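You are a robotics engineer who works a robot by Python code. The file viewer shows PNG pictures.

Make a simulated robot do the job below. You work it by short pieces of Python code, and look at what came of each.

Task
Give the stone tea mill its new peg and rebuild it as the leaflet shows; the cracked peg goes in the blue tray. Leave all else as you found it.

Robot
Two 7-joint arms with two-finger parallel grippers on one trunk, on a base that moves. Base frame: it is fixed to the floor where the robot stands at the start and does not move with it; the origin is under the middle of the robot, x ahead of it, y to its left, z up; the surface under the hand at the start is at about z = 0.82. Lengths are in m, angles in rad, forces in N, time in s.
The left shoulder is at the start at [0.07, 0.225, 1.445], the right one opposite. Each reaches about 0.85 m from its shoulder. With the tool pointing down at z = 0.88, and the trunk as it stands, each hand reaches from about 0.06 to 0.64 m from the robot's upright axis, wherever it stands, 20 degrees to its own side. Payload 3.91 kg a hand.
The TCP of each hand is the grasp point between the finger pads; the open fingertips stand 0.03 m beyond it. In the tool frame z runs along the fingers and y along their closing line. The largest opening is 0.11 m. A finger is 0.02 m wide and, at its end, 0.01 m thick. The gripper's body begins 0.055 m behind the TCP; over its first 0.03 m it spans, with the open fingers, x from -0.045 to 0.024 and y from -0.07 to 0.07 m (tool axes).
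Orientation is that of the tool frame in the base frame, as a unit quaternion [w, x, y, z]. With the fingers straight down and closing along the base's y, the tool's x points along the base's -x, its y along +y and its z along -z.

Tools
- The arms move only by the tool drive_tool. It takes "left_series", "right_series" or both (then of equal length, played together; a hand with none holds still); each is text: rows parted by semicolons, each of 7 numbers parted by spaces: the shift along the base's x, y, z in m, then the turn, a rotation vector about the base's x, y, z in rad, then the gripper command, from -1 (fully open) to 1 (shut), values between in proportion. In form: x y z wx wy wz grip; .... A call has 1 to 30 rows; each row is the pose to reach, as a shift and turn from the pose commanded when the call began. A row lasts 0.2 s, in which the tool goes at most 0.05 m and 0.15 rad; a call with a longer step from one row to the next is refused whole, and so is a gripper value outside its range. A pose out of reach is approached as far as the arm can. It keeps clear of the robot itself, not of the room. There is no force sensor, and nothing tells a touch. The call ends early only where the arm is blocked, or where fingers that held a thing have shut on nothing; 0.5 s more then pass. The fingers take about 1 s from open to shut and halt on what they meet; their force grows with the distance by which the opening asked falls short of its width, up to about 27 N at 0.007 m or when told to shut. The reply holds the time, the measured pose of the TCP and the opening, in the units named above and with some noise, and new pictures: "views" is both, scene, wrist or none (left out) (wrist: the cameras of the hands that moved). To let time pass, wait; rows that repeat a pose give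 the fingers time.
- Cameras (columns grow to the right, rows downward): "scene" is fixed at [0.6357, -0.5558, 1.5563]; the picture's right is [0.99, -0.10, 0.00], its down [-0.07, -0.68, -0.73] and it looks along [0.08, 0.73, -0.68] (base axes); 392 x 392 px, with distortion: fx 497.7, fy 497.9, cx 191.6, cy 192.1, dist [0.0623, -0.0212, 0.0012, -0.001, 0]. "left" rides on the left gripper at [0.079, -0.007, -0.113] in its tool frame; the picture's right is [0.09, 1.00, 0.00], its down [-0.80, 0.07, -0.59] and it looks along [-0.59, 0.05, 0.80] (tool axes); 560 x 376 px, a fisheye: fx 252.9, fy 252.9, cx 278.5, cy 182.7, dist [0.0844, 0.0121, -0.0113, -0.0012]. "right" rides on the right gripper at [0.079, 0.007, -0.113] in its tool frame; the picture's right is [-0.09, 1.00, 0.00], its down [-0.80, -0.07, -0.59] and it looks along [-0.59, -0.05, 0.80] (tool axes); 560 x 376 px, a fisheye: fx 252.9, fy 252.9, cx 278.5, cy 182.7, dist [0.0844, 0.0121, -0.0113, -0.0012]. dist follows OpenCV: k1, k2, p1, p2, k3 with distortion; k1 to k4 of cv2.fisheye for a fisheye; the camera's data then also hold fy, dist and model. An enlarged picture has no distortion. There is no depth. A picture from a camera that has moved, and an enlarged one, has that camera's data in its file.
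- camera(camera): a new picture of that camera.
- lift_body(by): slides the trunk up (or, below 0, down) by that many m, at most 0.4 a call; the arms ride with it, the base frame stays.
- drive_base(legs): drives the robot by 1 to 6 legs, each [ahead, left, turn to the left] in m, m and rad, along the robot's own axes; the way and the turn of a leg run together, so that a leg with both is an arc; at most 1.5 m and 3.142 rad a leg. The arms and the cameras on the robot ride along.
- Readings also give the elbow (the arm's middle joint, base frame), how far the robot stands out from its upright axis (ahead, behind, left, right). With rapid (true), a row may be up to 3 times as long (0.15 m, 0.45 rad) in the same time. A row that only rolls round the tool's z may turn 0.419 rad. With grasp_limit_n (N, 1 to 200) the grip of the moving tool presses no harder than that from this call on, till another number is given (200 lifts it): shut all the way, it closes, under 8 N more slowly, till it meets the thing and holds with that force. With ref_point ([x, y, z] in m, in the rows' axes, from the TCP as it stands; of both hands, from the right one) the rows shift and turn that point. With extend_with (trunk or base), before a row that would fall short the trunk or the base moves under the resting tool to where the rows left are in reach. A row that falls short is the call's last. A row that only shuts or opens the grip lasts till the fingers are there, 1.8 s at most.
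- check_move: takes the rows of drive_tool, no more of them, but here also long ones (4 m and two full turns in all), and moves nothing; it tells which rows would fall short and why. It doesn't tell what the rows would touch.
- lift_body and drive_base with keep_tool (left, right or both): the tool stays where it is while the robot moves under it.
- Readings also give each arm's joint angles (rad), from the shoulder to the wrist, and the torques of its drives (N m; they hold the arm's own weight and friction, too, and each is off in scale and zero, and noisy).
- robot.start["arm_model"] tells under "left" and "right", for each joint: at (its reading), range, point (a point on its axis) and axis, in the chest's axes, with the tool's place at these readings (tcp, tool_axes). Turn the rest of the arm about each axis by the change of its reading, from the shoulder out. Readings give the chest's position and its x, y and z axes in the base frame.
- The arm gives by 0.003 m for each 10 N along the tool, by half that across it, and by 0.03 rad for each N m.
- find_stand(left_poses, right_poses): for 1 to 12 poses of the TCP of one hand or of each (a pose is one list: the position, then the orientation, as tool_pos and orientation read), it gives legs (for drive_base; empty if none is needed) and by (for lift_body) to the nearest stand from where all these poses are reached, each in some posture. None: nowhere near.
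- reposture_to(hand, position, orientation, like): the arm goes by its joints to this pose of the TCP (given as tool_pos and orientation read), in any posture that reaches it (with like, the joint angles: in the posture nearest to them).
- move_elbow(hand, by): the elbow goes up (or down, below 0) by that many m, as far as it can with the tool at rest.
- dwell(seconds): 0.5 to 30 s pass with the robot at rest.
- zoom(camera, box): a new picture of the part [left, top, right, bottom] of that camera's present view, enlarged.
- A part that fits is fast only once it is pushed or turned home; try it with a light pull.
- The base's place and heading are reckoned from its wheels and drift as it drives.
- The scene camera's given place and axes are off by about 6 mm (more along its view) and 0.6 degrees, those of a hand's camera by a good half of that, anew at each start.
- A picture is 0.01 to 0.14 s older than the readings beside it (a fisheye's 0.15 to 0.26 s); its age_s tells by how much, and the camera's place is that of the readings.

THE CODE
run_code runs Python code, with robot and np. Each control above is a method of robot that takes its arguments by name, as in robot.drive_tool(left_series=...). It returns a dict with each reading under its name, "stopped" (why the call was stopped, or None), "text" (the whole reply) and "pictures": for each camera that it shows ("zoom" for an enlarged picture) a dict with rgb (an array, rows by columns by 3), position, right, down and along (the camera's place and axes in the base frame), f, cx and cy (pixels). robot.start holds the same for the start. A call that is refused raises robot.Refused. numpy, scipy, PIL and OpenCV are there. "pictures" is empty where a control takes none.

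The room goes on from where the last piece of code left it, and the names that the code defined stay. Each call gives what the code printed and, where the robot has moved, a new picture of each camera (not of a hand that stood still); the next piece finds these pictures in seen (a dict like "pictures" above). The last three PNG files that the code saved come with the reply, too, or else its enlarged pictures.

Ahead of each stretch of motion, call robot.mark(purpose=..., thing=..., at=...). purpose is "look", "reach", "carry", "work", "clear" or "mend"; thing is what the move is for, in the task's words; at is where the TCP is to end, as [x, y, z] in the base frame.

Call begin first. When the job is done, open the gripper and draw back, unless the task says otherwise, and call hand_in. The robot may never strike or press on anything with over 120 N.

Request:
begin()

```text
The code runs in /workdir/runs/start0.
t: 0.0
left_tool_pos: [0.4374, 0.2682, 1.0795]
left_orientation: [-0.001, 0.0, 1.0, -0.001]
left_finger_gap: 0.1101
left_joint angles: [1.381, 1.016, -1.665, 1.836, -1.346, -0.166, 2.377]
left_joint torques: [13.64, 1.11, 6.97, -0.13, -0.13, 0.02, 0.11]
left_elbow: [0.2427, 0.4695, 1.4105]
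right_tool_pos: [0.4969, -0.1422, 1.0092]
right_orientation: [-0.001, 0.0, 1.0, -0.001]
right_finger_gap: 0.1102
right_joint angles: [0.175, -0.073, -0.096, 1.574, -0.297, -1.761, 0.398]
right_joint torques: [8.87, -1.32, -0.79, 6.59, 0.02, 0.06, -0.21]
right_elbow: [0.1427, -0.2028, 1.1518]
trunk travel left (down, up): [-0.94, 0.0]
robot x, y, heading: [0.0017, 0.0029, 0.0]
stands out: [0.545, 0.265, 0.541, 0.282]
chest position: [0.0061, 0.0014, 1.4441]
chest axes: [[1.0, 0.0, -0.0037], [0.0, 1.0, -0.0011], [0.0037, 0.0011, 1.0]]
at 0 s; pictures: scene, right, left
```

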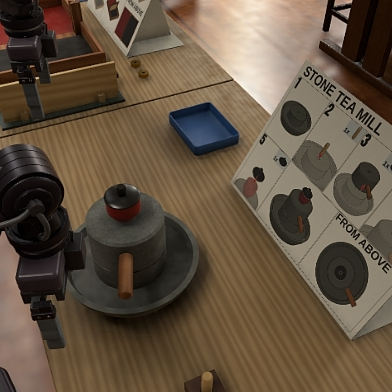

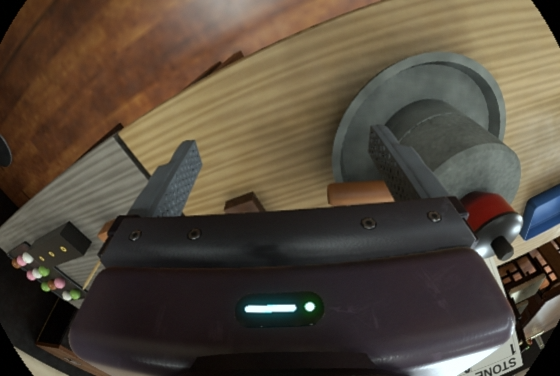

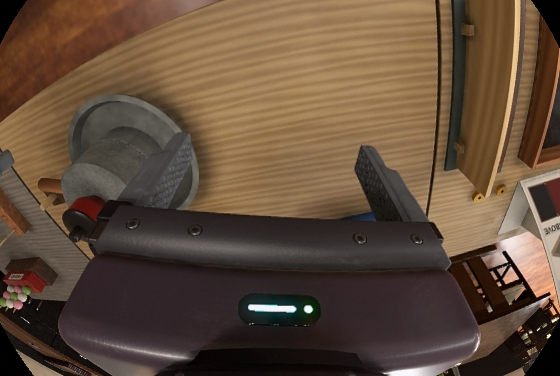

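```python
from PIL import Image
import cv2
def save(rgb,name,scale=1):
    im=Image.fromarray(rgb)
    if scale!=1: im=im.resize((int(im.width*scale),int(im.height*scale)),Image.LANCZOS)
    im.save(name)
r=robot.zoom(camera="scene",box=[225,50,392,217]); print(r['text']); z=r['pictures']['zoom']; print(z['rgb'].shape, z.keys())
save(z['rgb'],'a.png',2)
r=robot.zoom(camera="scene",box=[225,175,392,342]); save(r['pictures']['zoom']['rgb'],'b.png',2)
r=robot.zoom(camera="scene",box=[55,170,210,325]); save(r['pictures']['zoom']['rgb'],'c.png',2)
print(robot.start.keys()); print(robot.start['arm_model'])
```

```text
2.36 times; it has an f, cx and cy of its own
(392, 392, 3) dict_keys(['position', 'right', 'down', 'along', 'f', 'cx', 'cy', 'age_s', 'rgb'])
dict_keys(['stopped', 'text', 't', 'left_tool_pos', 'left_orientation', 'left_finger_gap', 'left_joint angles', 'left_joint torques', 'left_elbow', 'right_tool_pos', 'right_orientation', 'right_finger_gap', 'right_joint angles', 'right_joint torques', 'right_elbow', 'trunk travel left (down, up)', 'robot x, y, heading', 'stands out', 'chest position', 'chest axes', 'pictures', 'arm_model'])
{'left': {'at': [1.38056, 1.01578, -1.66574, 1.83556, -1.34635, -0.16511, 2.37749], 'range': [[-1.15192, 2.96706], [-0.40143, 2.56563], [-2.56563, 2.56563], [0.03491, 2.51327], [-1.46608, 1.46608], [-2.00713, 2.00713], [-3.00197, 3.00197]], 'point': [[0.0646, 0.1534, 0.0006], [0.0646, 0.2234, 0.0007], [0.1112, 0.2999, -0.008], [0.2362, 0.4679, -0.0333], [0.4357, 0.274, -0.0982], [0.4273, 0.2655, -0.1723], [0.4276, 0.2656, -0.2273]], 'axis': [[0.0, -1.0, -0.0011], [0.1854, -0.0011, 0.9827], [-0.5178, -0.85, 0.0967], [-0.2637, 0.051, -0.9633], [-0.7127, -0.6832, 0.1589], [-0.6924, 0.7215, -0.0033], [-0.0063, -0.0014, 1.0]], 'slides': [False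, False, False, False, False, False, False], 'tcp': [0.4285, 0.2658, -0.3623], 'tool_axes': [[-1.0, -0.0006, -0.0063], [-0.0006, 1.0, 0.0014], [0.0063, 0.0014, -1.0]]}, 'right': {'at': [0.17541, -0.0733, -0.09634, 1.57376, -0.29583, -1.76104, 0.39846], 'range': [[-1.15192, 2.96706], [-0.40143, 2.56563], [-2.56563, 2.56563], [0.03491, 2.51327], [-1.46608, 1.46608], [-2.00713, 2.00713], [-3.00197, 3.00197]], 'point': [[0.0646, -0.1566, 0.0003], [0.0646, -0.2266, 0.0002], [0.0806, -0.2199, -0.0881], [0.1374, -0.2024, -0.2905], [0.4197, -0.1737, -0.2568], [0.4875, -0.1452, -0.2421], [0.4878, -0.1451, -0.2971]], 'axis': [[0.0, -1.0, -0.0011], [-0.984, 0.0002, -0.1781], [0.1776, 0.0742, -0.9813], [0.1076, -0.9926, -0.0556], [0.1806, 0.0745, -0.9807], [0.3879, -0.9217, 0.0014], [0.0065, 0.0012, -1.0]], 'slides': [False, False, False, False, False, False, False], 'tcp': [0.4887, -0.1449, -0.4321], 'tool_axes': [[-1.0, 0.0, -0.0065], [0.0, 1.0, 0.0012], [0.0065, 0.0012, -1.0]]}}
at 0 s; pictures: a.png, b.png, c.png
```

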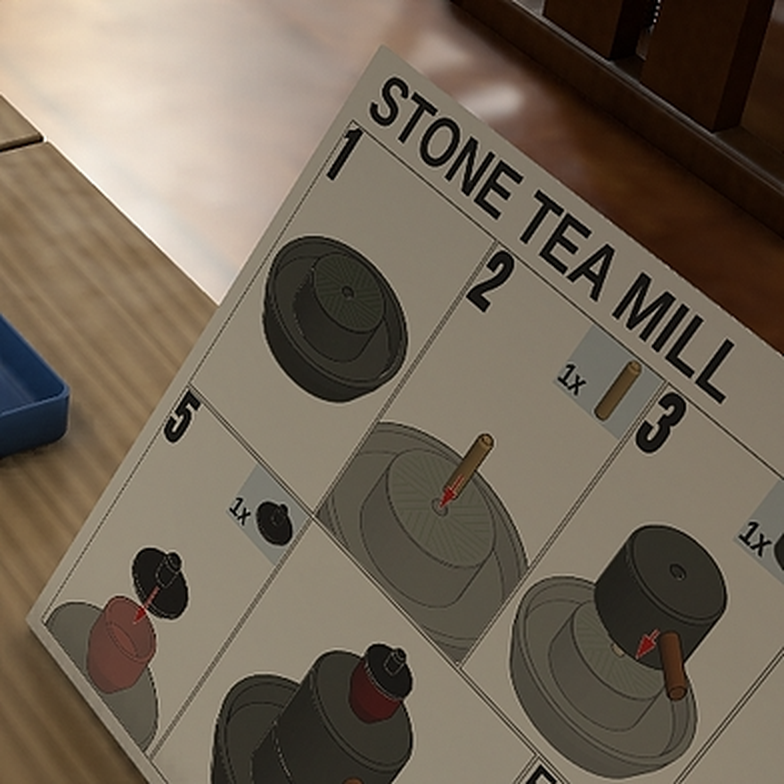

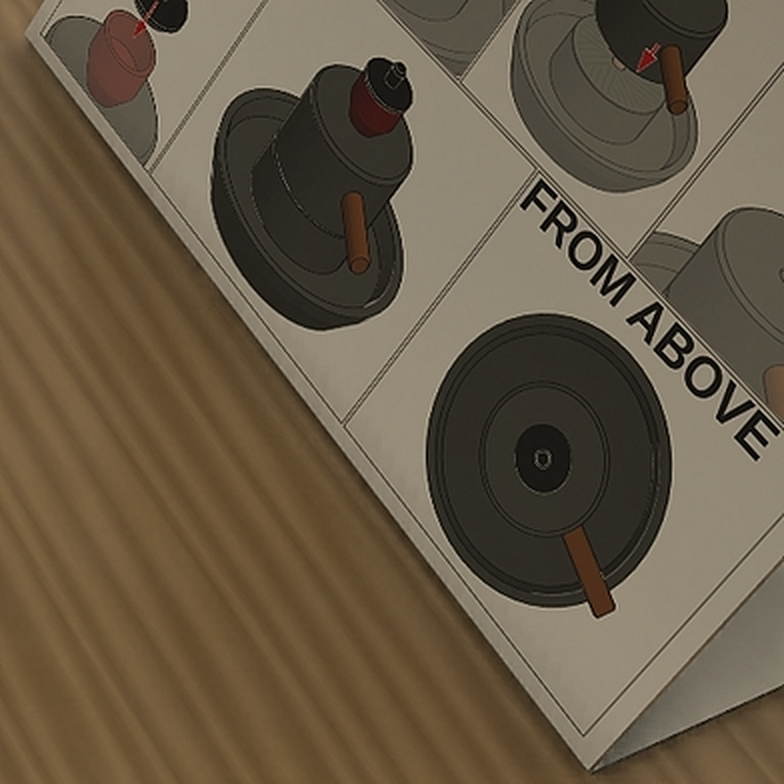

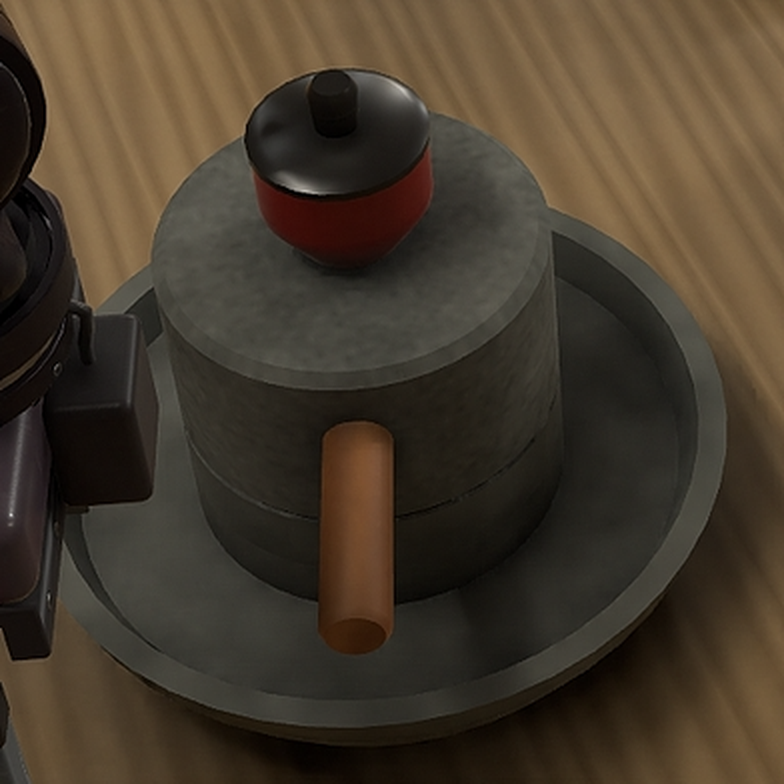

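```python
def Z(cam,box,name=None,scale=2):
    r=robot.zoom(camera=cam,box=box); z=r['pictures']['zoom']
    if name: save(z['rgb'],name,scale)
    return z
z1=Z("scene",[170,332,230,392],'a.png')
z2=Z("scene",[230,140,300,210],'b.png')
z3=Z("scene",[322,190,392,270],'c.png')
S0=robot.start['pictures']
for k in S0: print(k,{a:b for a,b in S0[k].items() if a!='rgb'})
print({a:b for a,b in z1.items() if a!='rgb'})
```

```text
scene {'position': array([ 0.6357, -0.5558,  1.5563]), 'right': array([ 0.9946, -0.1039,  0.    ]), 'down': array([-0.0707, -0.6761, -0.7334]), 'along': array([ 0.0762,  0.7294, -0.6798]), 'f': 497.7, 'cx': 191.6, 'cy': 192.1, 'fy': 497.9, 'dist': array([ 0.0623, -0.0212,  0.0012, -0.001 ,  0.    ]), 'model': 'radial', 'age_s': 0.109}
right {'position': array([ 0.4173, -0.1346,  1.1223]), 'right': array([ 8.840e-02,  9.961e-01, -3.000e-04]), 'down': array([ 0.8023, -0.071 ,  0.5927]), 'along': array([ 0.5904, -0.0526, -0.8055]), 'f': 252.9, 'cx': 278.5, 'cy': 182.7, 'fy': 252.9, 'dist': array([ 0.0844,  0.0121, -0.0113, -0.0012]), 'model': 'fisheye', 'age_s': 0.236}
left {'position': array([0.3585, 0.2613, 1.1913]), 'right': array([-8.890e-02,  9.961e-01,  3.000e-04]), 'down': array([0.8019, 0.0714, 0.5931]), 'along': array([ 0.5907,  0.053 , -0.8051]), 'f': 252.9, 'cx': 278.5, 'cy': 182.7, 'fy': 252.9, 'dist': array([ 0.0844,  0.0121, -0.0113, -0.0012]), 'model': 'fisheye', 'age_s': 0.214}
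{'position': array([ 0.6357, -0.5558,  1.5563]), 'right': array([ 0.9946, -0.1039,  0.    ]), 'down': array([-0.0707, -0.6761, -0.7334]), 'along': array([ 0.0762,  0.7294, -0.6798]), 'f': 3270.3, 'cx': 140.6, 'cy': -910.3, 'age_s': 0.109}
at 0 s; pictures: a.png, b.png, c.png
```

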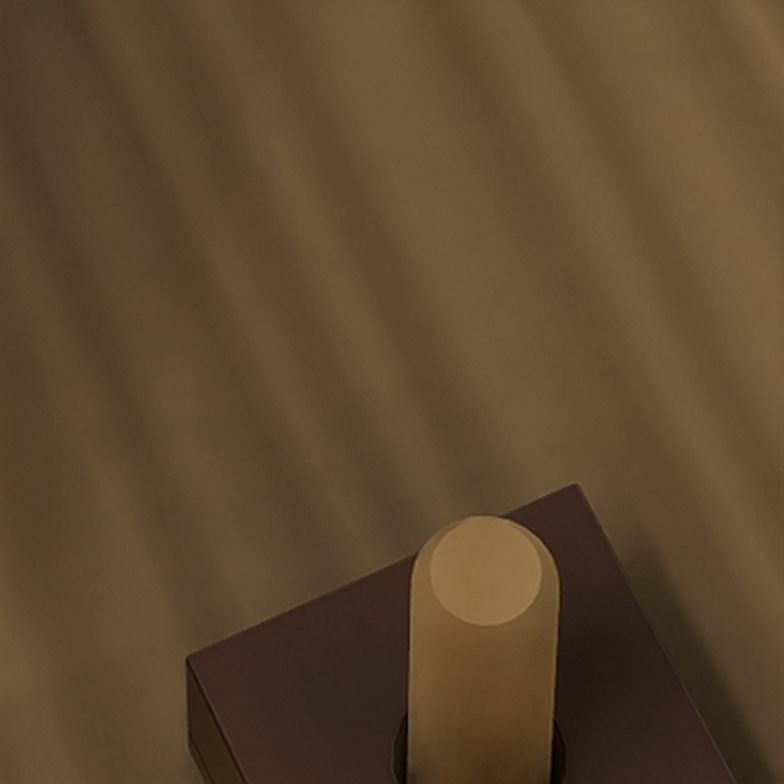

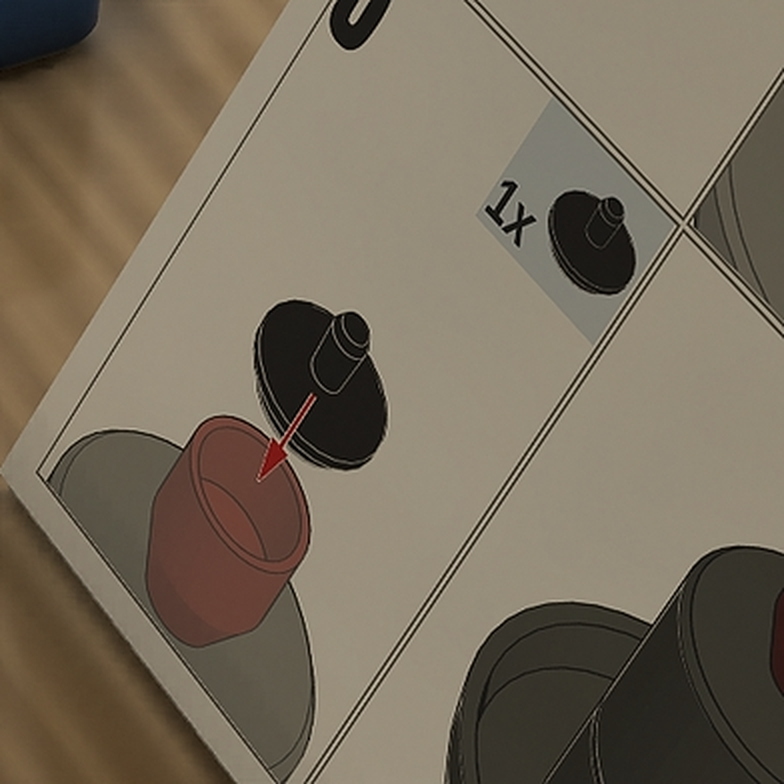

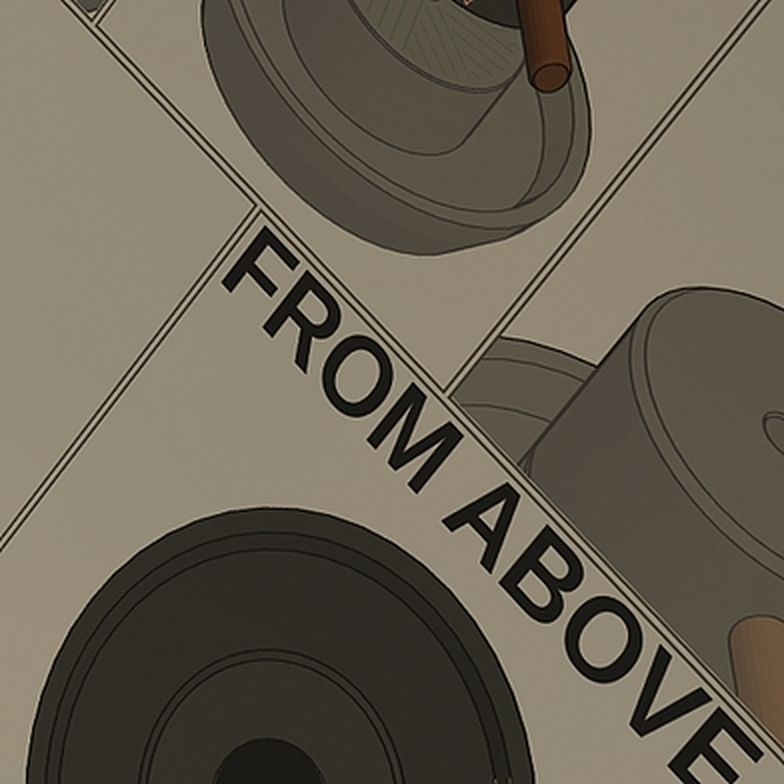

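```python
def ray(p,u,v):
    x=(u-p['cx'])/p['f']; y=(v-p['cy'])/p.get('fy',p['f'])
    m=p.get('model')
    if m=='fisheye':
        td=np.hypot(x,y); k=p['dist']; t=td
        for _ in range(30):
            t=t-(t*(1+k[0]*t**2+k[1]*t**4+k[2]*t**6+k[3]*t**8)-td)/(1+3*k[0]*t**2+5*k[1]*t**4+7*k[2]*t**6+9*k[3]*t**8)
        s=np.sin(t)/max(td,1e-12); d=np.array([x*s,y*s,np.cos(t)])
    elif m=='radial':
        q=cv2.undistortPoints(np.array([[[x,y]]],float),np.eye(3),np.array(p['dist'],float))[0,0]; d=np.array([q[0],q[1],1])
    else: d=np.array([x,y,1.])
    w=d[0]*np.array(p['right'])+d[1]*np.array(p['down'])+d[2]*np.array(p['along'])
    return np.array(p['position'],float),w/np.linalg.norm(w)
def proj(p,P):
    P=np.atleast_2d(P)-np.array(p['position'])
    c=np.stack([P@np.array(p['right']),P@np.array(p['down']),P@np.array(p['along'])],1)
    m=p.get('model')
    if m=='fisheye':
        r=np.hypot(c[:,0],c[:,1]); t=np.arctan2(r,c[:,2]); k=p['dist']
        td=t*(1+k[0]*t**2+k[1]*t**4+k[2]*t**6+k[3]*t**8); x=c[:,0]/r*td; y=c[:,1]/r*td
    else:
        x=c[:,0]/c[:,2]; y=c[:,1]/c[:,2]
        if m=='radial':
            k1,k2,p1,p2,k3=p['dist']; r2=x*x+y*y; s=1+k1*r2+k2*r2**2+k3*r2**3
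            x,y=x*s+2*p1*x*y+p2*(r2+2*x*x), y*s+p1*(r2+2*y*y)+2*p2*x*y
    return np.stack([x*p['f']+p['cx'],y*p.get('fy',p['f'])+p['cy']],1)
def onz(p,u,v,z):
    o,d=ray(p,u,v); return o+d*(z-o[2])/d[2]
def tri(obs):
    A=np.zeros((3,3));b=np.zeros(3);R=[]
    for p,u,v in obs:
        o,d=ray(p,u,v); M=np.eye(3)-np.outer(d,d); A+=M; b+=M@o; R.append((o,M))
    X=np.linalg.solve(A,b); return X,[np.linalg.norm(M@(X-o)) for o,M in R]
np.set_printoptions(precision=4,suppress=True)
zs=Z("scene",[55,170,210,325],'a.png')
zr=Z("right",[315,40,545,270],'b.png')
zl=Z("left",[30,80,205,255],'c.png')
for z in (zs,zr,zl): print(z['rgb'].shape,{a:b for a,b in z.items() if a!='rgb'})
```

```text
(392, 392, 3) {'position': array([ 0.6357, -0.5558,  1.5563]), 'right': array([ 0.9946, -0.1039,  0.    ]), 'down': array([-0.0707, -0.6761, -0.7334]), 'along': array([ 0.0762,  0.7294, -0.6798]), 'f': 1264.6, 'cx': 345.2, 'cy': 56.1, 'age_s': 0.109}
(560, 560, 3) {'position': array([ 0.4173, -0.1346,  1.1223]), 'right': array([ 0.0884,  0.9961, -0.0003]), 'down': array([ 0.8023, -0.071 ,  0.5927]), 'along': array([ 0.5904, -0.0526, -0.8055]), 'f': 362.1, 'cx': -52.9, 'cy': 352.0, 'age_s': 0.236}
(560, 560, 3) {'position': array([0.3585, 0.2613, 1.1913]), 'right': array([-0.0889,  0.9961,  0.0003]), 'down': array([0.8019, 0.0714, 0.5931]), 'along': array([ 0.5907,  0.053 , -0.8051]), 'f': 513.6, 'cx': 712.4, 'cy': 326.6, 'age_s': 0.214}
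at 0 s; pictures: a.png, b.png, c.png
```

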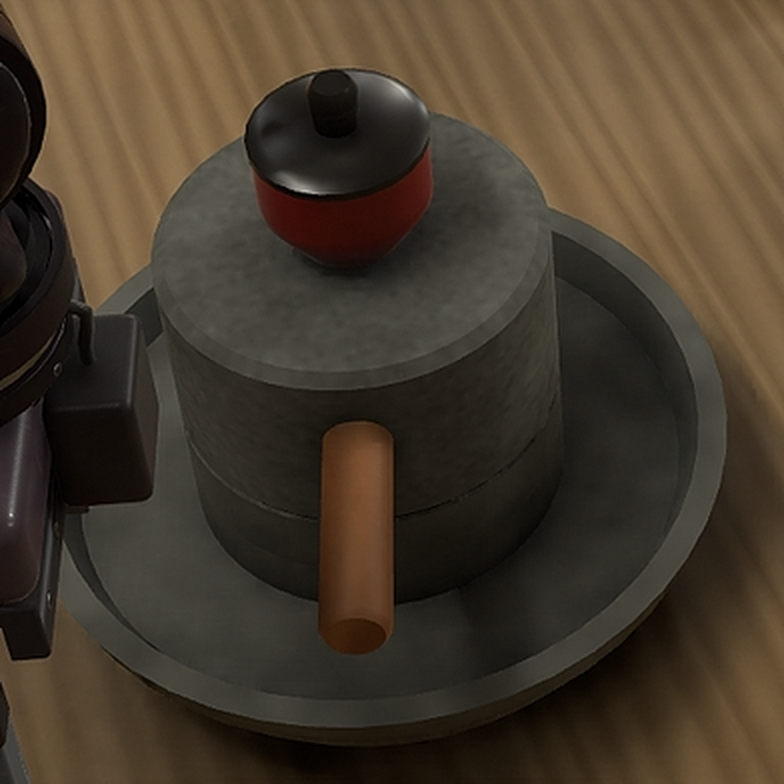

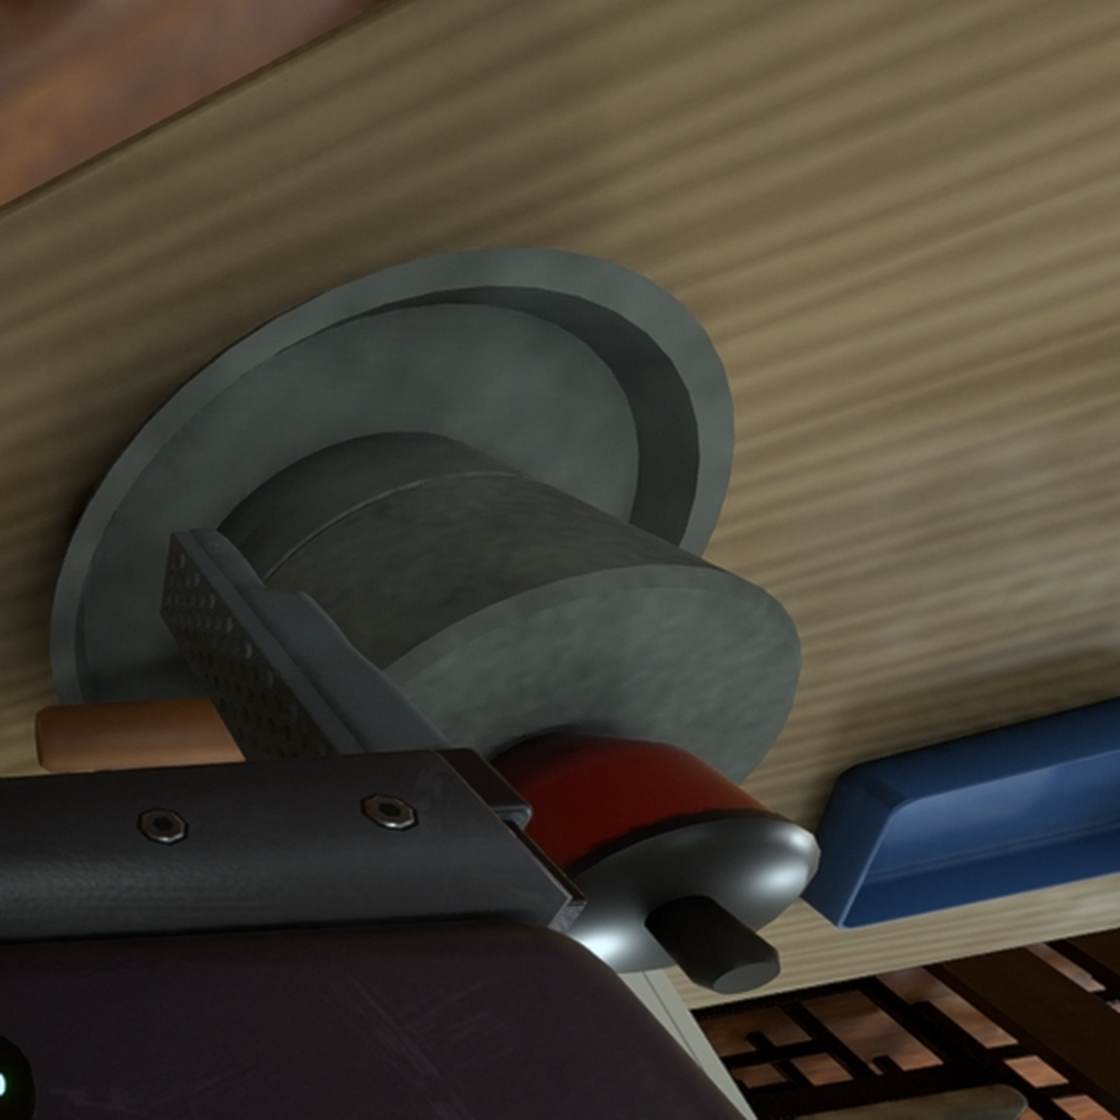

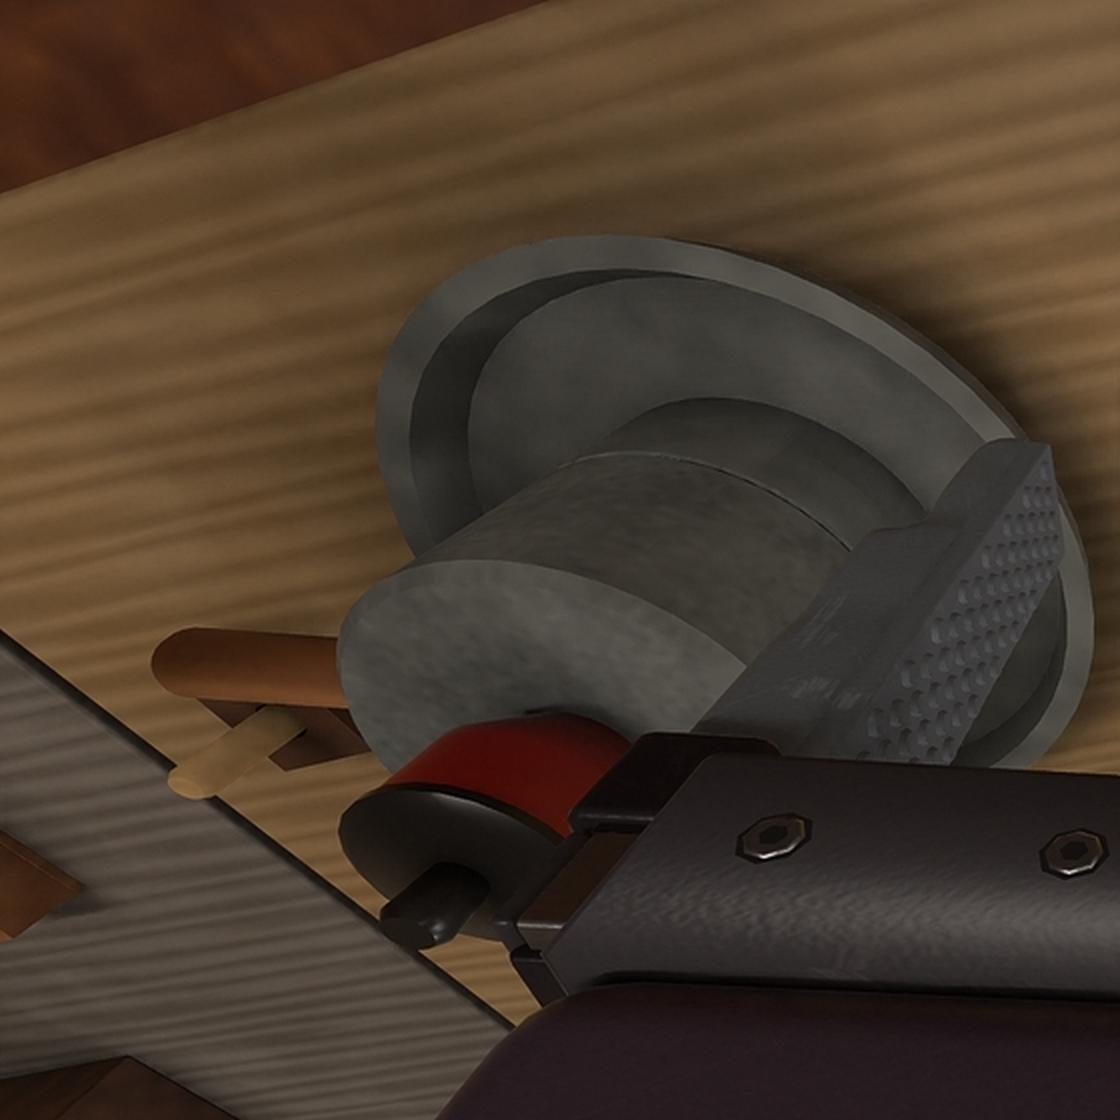

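```python
h=lambda u,v:((u-0.5)/2,(v-0.5)/2)
print('knob top',tri([(zs,*h(332,83)),(zr,*h(746,977)),(zl,*h(407,932))]))
print('knob top RL',tri([(zr,*h(746,977)),(zl,*h(407,932))]))
print('peg top',tri([(z1,*h(486,571)),(zl,*h(188,783))]))
print('handle end',tri([(zs,*h(356,636)),(zr,*h(42,740))]))
from scipy.optimize import least_squares
def circ(c,r,n=360):
    t=np.linspace(0,2*np.pi,n,endpoint=False); return np.stack([c[0]+r*np.cos(t),c[1]+r*np.sin(t),np.full(n,c[2])],1)
def fitcirc(obs,x0,fix={}):
    # obs: list of (pic, [(u,v)...])
    rays=[ray(p,u,v) for p,pts in obs for u,v in pts]
    def full(x):
        x=x.copy()
        for k in fix: x[k]=fix[k]
        return x
    def f(x):
        x=full(x); res=[]
        for o,d in rays:
            P=o+d*(x[2]-o[2])/d[2]; res.append(np.hypot(P[0]-x[0],P[1]-x[1])-x[3])
        return res
    s=least_squares(f,np.array(x0,float)); return full(s.x),np.std(s.fun)
H=lambda L:[h(*a) for a in L]
rim_s=H([(556,208),(640,258),(700,330),(727,420),(705,530),(640,622),(540,692),(400,727),(260,714),(140,662),(80,595)])
rim_r=H([(52,660),(80,525),(150,425),(260,328),(400,265),(520,247),(640,275),(715,345),(735,430),(722,515)])
rim_l=H([(415,555),(378,460),(385,370),(440,288),(540,243),(640,236),(760,265),(900,335),(1000,420),(1085,560),(1090,660),(1050,750)])
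print('rim',fitcirc([(zs,rim_s),(zr,rim_r),(zl,rim_l)],[.56,0,.87,.12]))
print('rimRL',fitcirc([(zr,rim_r),(zl,rim_l)],[.56,0,.87,.12]))
top_s=H([(153,260),(175,320),(240,370),(340,390),(440,372),(520,315),(552,240)])
top_r=H([(385,667),(450,622),(540,582),(640,565),(720,572),(780,603)])
top_l=H([(745,665),(680,620),(580,575),(480,560),(410,566),(360,598)])
print('top',fitcirc([(zs,top_s),(zr,top_r),(zl,top_l)],[.56,0,.97,.06]))
print('topRL',fitcirc([(zr,top_r),(zl,top_l)],[.56,0,.97,.06]))
seam_s=H([(190,440),(240,492),(310,517),(400,516),(480,490),(540,437)])
seam_r=H([(266,577),(320,530),(400,490),(460,473),(515,474)])
seam_l=H([(565,465),(620,453),(690,460),(770,490),(845,545)])
print('seam',fitcirc([(zs,seam_s),(zr,seam_r),(zl,seam_l)],[.56,0,.9,.06]))
lid_s=H([(245,140),(262,175),(320,199),(380,192),(420,160),(431,125)])
lid_r=H([(570,876),(620,843),(700,815),(770,812),(812,835)])
lid_l=H([(340,830),(370,792),(430,784),(500,803),(562,838)])
print('lid',fitcirc([(zs,lid_s),(zr,lid_r),(zl,lid_l)],[.56,0,1.02,.03]))
bot_s=H([(205,520),(250,572),(315,600),(400,602),(480,580),(540,530),(562,480)])
bot_r=H([(220,527),(270,478),(340,442),(400,431),(450,438)])
bot_l=H([(640,415),(710,398),(790,413),(870,458),(922,510)])
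print('bot',fitcirc([(zs,bot_s),(zr,bot_r),(zl,bot_l)],[.56,0,.86,.06]))
sc=S0['scene']
for n,(u,v) in dict(t1=(168,113),t2=(210,102),t3=(239,134),t4=(196,148)).items(): print(n,onz(sc,u,v,.845))
for n,(u,v) in dict(leafL=(231,182),leafR=(351,338),leafback=(392,320),edge=(50,392),seamT=(232,80),seamT0=(0,137)).items(): print(n,onz(sc,u,v,.82))
for p,u,v in [(S0['right'],122,128),(S0['right'],380,3),(S0['right'],150,175),(S0['left'],0,122),(S0['left'],200,0),(S0['left'],437,0),(S0['left'],430,220)]: print(onz(p,u,v,.82))
```

```text
knob top (array([0.5808, 0.0371, 1.0296]), [np.float64(0.004846725352973826), np.float64(0.005046233660586855), np.float64(0.0031676606945083823)])
knob top RL (array([0.5761, 0.0379, 1.032 ]), [np.float64(0.0022438206691020503), np.float64(0.002243820669101751)])
peg top (array([ 0.6935, -0.2163,  0.8846]), [np.float64(0.00016618906215823073), np.float64(0.00016618906215829413)])
handle end (array([ 0.5824, -0.0973,  0.9243]), [np.float64(3.3273314102990116e-05), np.float64(3.327331410310445e-05)])
rim (array([0.5831, 0.0348, 0.8689, 0.1248]), np.float64(0.00423209481365936))
rimRL (array([0.5773, 0.0363, 0.8721, 0.1214]), np.float64(0.0034390922520854904))
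top (array([0.5832, 0.0348, 0.9624, 0.0682]), np.float64(0.004003876636867062))
topRL (array([0.5734, 0.0338, 0.9637, 0.0617]), np.float64(0.0038318642261056584))
seam (array([0.5837, 0.0338, 0.9021, 0.0706]), np.float64(0.003705936808692339))
lid (array([0.583 , 0.0359, 1.0092, 0.0322]), np.float64(0.0033421698269332422))
bot (array([0.5839, 0.0329, 0.8593, 0.071 ]), np.float64(0.003742977804446474))
t1 [0.6866 0.5067 0.845 ]
t2 [0.7991 0.546  0.845 ]
t3 [0.8501 0.3998 0.845 ]
t4 [0.7413 0.3562 0.845 ]
leafL [0.8088 0.258  0.82  ]
leafR [ 0.9419 -0.1427  0.82  ]
leafback [ 1.0218 -0.1163  0.82  ]
edge [ 0.4608 -0.1828  0.82  ]
seamT [0.8825 0.6919 0.82  ]
seamT0 [0.2732 0.4802 0.82  ]
[ 0.524  -0.3658  0.82  ]
[ 0.4054 -0.0221  0.82  ]
[ 0.6066 -0.3514  0.82  ]
[ 0.5223 -0.3265  0.82  ]
[0.3409 0.1555 0.82  ]
[0.294 0.479 0.82 ]
[0.7058 0.6408 0.82  ]
at 0 s; pictures: none, as the robot has not moved
```

```python
from scipy.spatial.transform import Rotation as Rot, Slerp
R0=Rot.from_quat([0,1,0,0])
def q_of(R): x,y,z,w=R.as_quat(); return [float(w),float(x),float(y),float(z)]
def R_of(q): return Rot.from_quat([q[1],q[2],q[3],q[0]])
def yaw(d): return Rot.from_euler('z',d,degrees=True)*R0
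def pose(p,R): return [float(a) for a in p]+q_of(R)
L=[pose([.583,.035,1.09],yaw(-20)),pose([.583,.035,.94],yaw(-20)),pose([.75,.43,.89],yaw(10)),pose([.5,.3,.86],yaw(0))]
for yw in (90,-90):
    Rr=[pose([.583,-.04,.93],yaw(yw)),pose([.583,-.04,1.0],yaw(yw)),pose([.57,-.27,.85],yaw(yw)),pose([.694,-.216,.89],yaw(20)),pose([.583,.035,.95],yaw(20))]
    print(robot.find_stand(left_poses=L,right_poses=Rr)['text'])
    print(robot.find_stand(left_poses=L[:2],right_poses=Rr)['text'])
zr2=Z("right",[100,110,240,250],'a.png')
zr3=Z("right",[340,100,480,240],'b.png')
zr4=Z("right",[120,0,320,130],'c.png')
```

```text
legs: [[0.225, 0.0, 0.0]]
by: -0.2
legs: [[0.15, 0.0, 0.0]]
by: -0.2
legs: [[0.225, 0.0, 0.0]]
by: -0.2
legs: [[0.15, 0.0, 0.0]]
by: -0.2
at 0 s; pictures: scene, a.png, b.png, c.png
```

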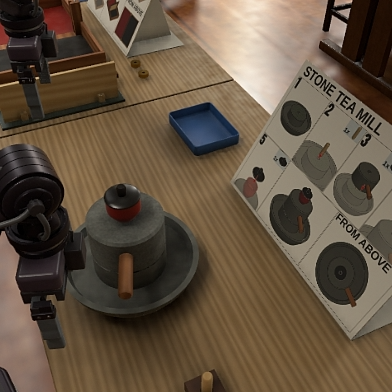

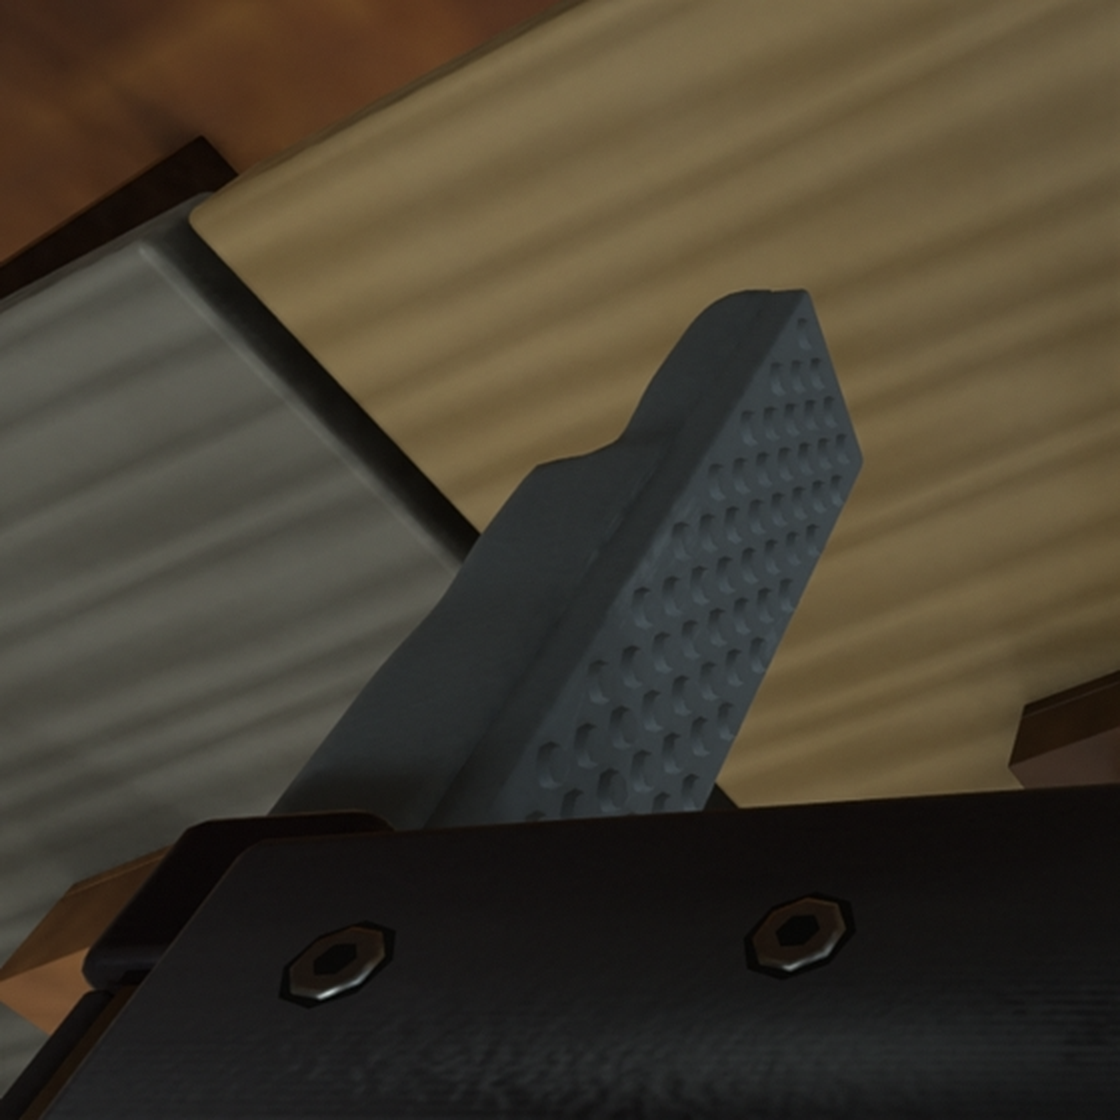

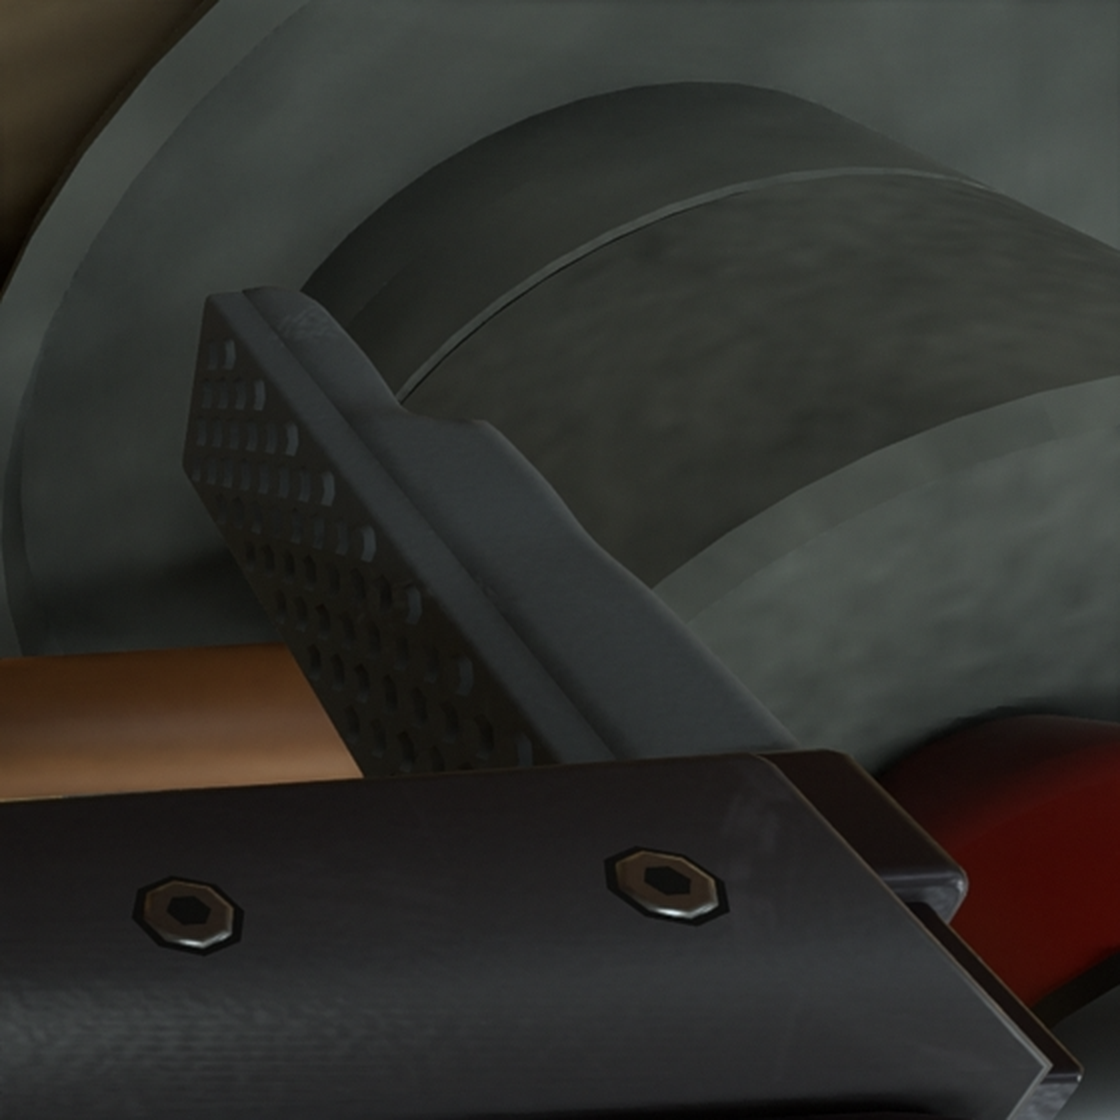

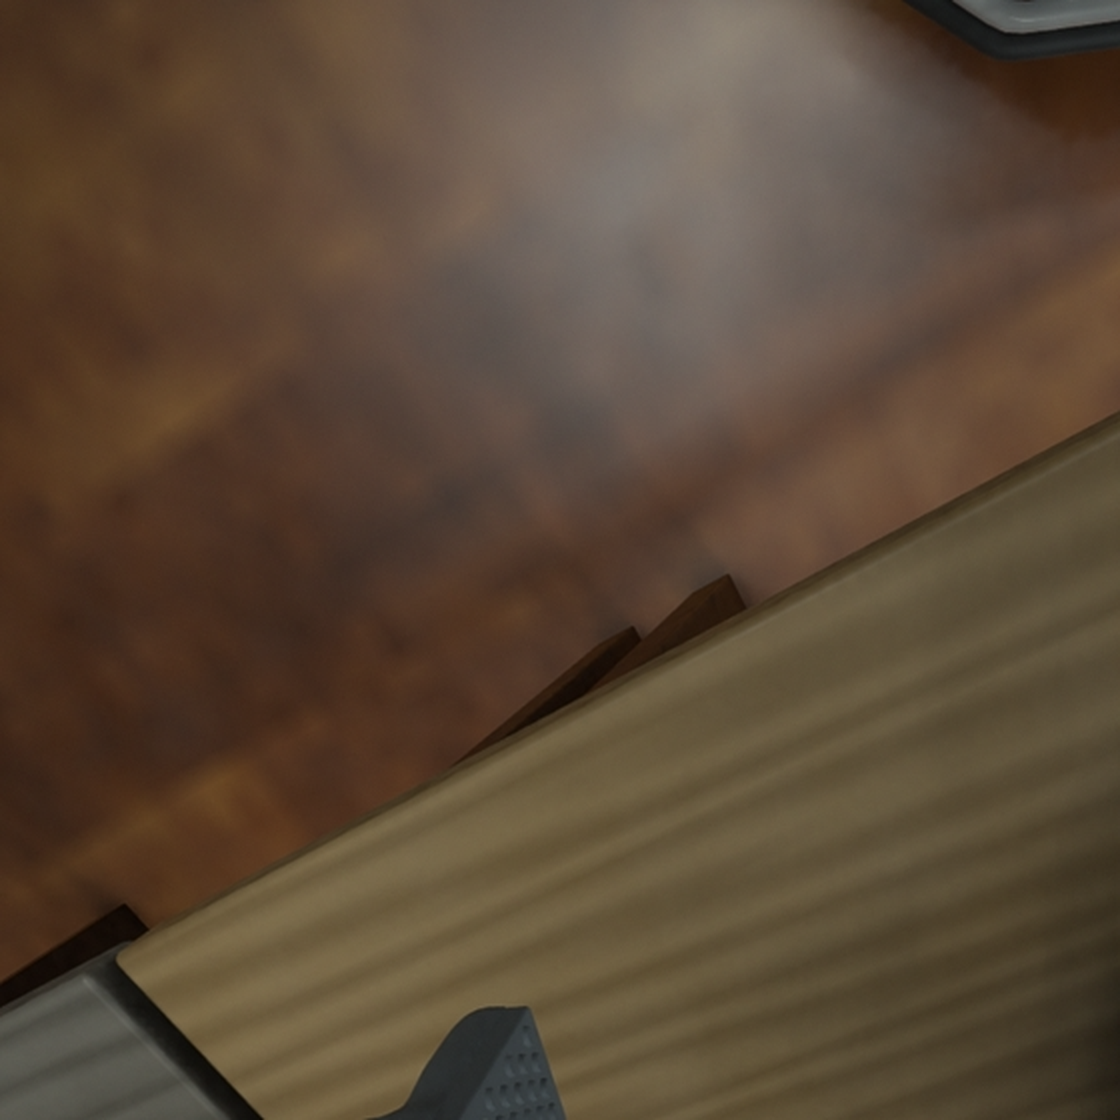

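```python
print('base corner',onz(zr4,*h(1000,58),0.08),onz(zr4,*h(1119,50),0.08))
print('feet',onz(zr4,*h(730,576),0.03),onz(zr4,*h(632,628),0.03),onz(zr4,*h(125,905),0.03), 'corner',onz(zr4,*h(120,960),0.82))
st=robot.start
def toolpt(rd,hand,pt): return np.array(rd[hand+'_tool_pos'])+R_of(rd[hand+'_orientation']).apply(pt)
for z,s in ((zr2,-1),(zr3,1)):
    for x in (.01,-.01): print(proj(z,toolpt(st,'right',[x,s*.055,.03]))*2+.5)
zl2=Z("left",[100,100,240,240],'a.png')
zl3=Z("left",[320,110,460,250],'b.png')
zl4=Z("left",[120,0,440,150],'c.png')
for z,s in ((zl2,-1),(zl3,1)):
    for x in (.01,-.01): print(proj(z,toolpt(st,'left',[x,s*.055,.03]))*2+.5)
print(st['right_orientation'],st['right_tool_pos'])
```

```text
base corner [ 0.2497 -0.0592  0.08  ] [0.253  0.0192 0.08  ]
feet [ 0.537  -0.3001  0.03  ] [ 0.5692 -0.3938  0.03  ] [ 0.7734 -0.9685  0.03  ] corner [ 0.5316 -0.3752  0.82  ]
[[788.4961 326.2295]]
[[846.2196 499.5602]]
[[152.0538 336.2936]]
[[130.5213 506.9852]]
[[786.0545 311.7835]]
[[810.5571 498.1062]]
[[306.0361 326.2098]]
[[248.5041 499.4123]]
[-0.001, 0.0, 1.0, -0.001] [0.4969, -0.1422, 1.0092]
at 0 s; pictures: a.png, b.png, c.png
```

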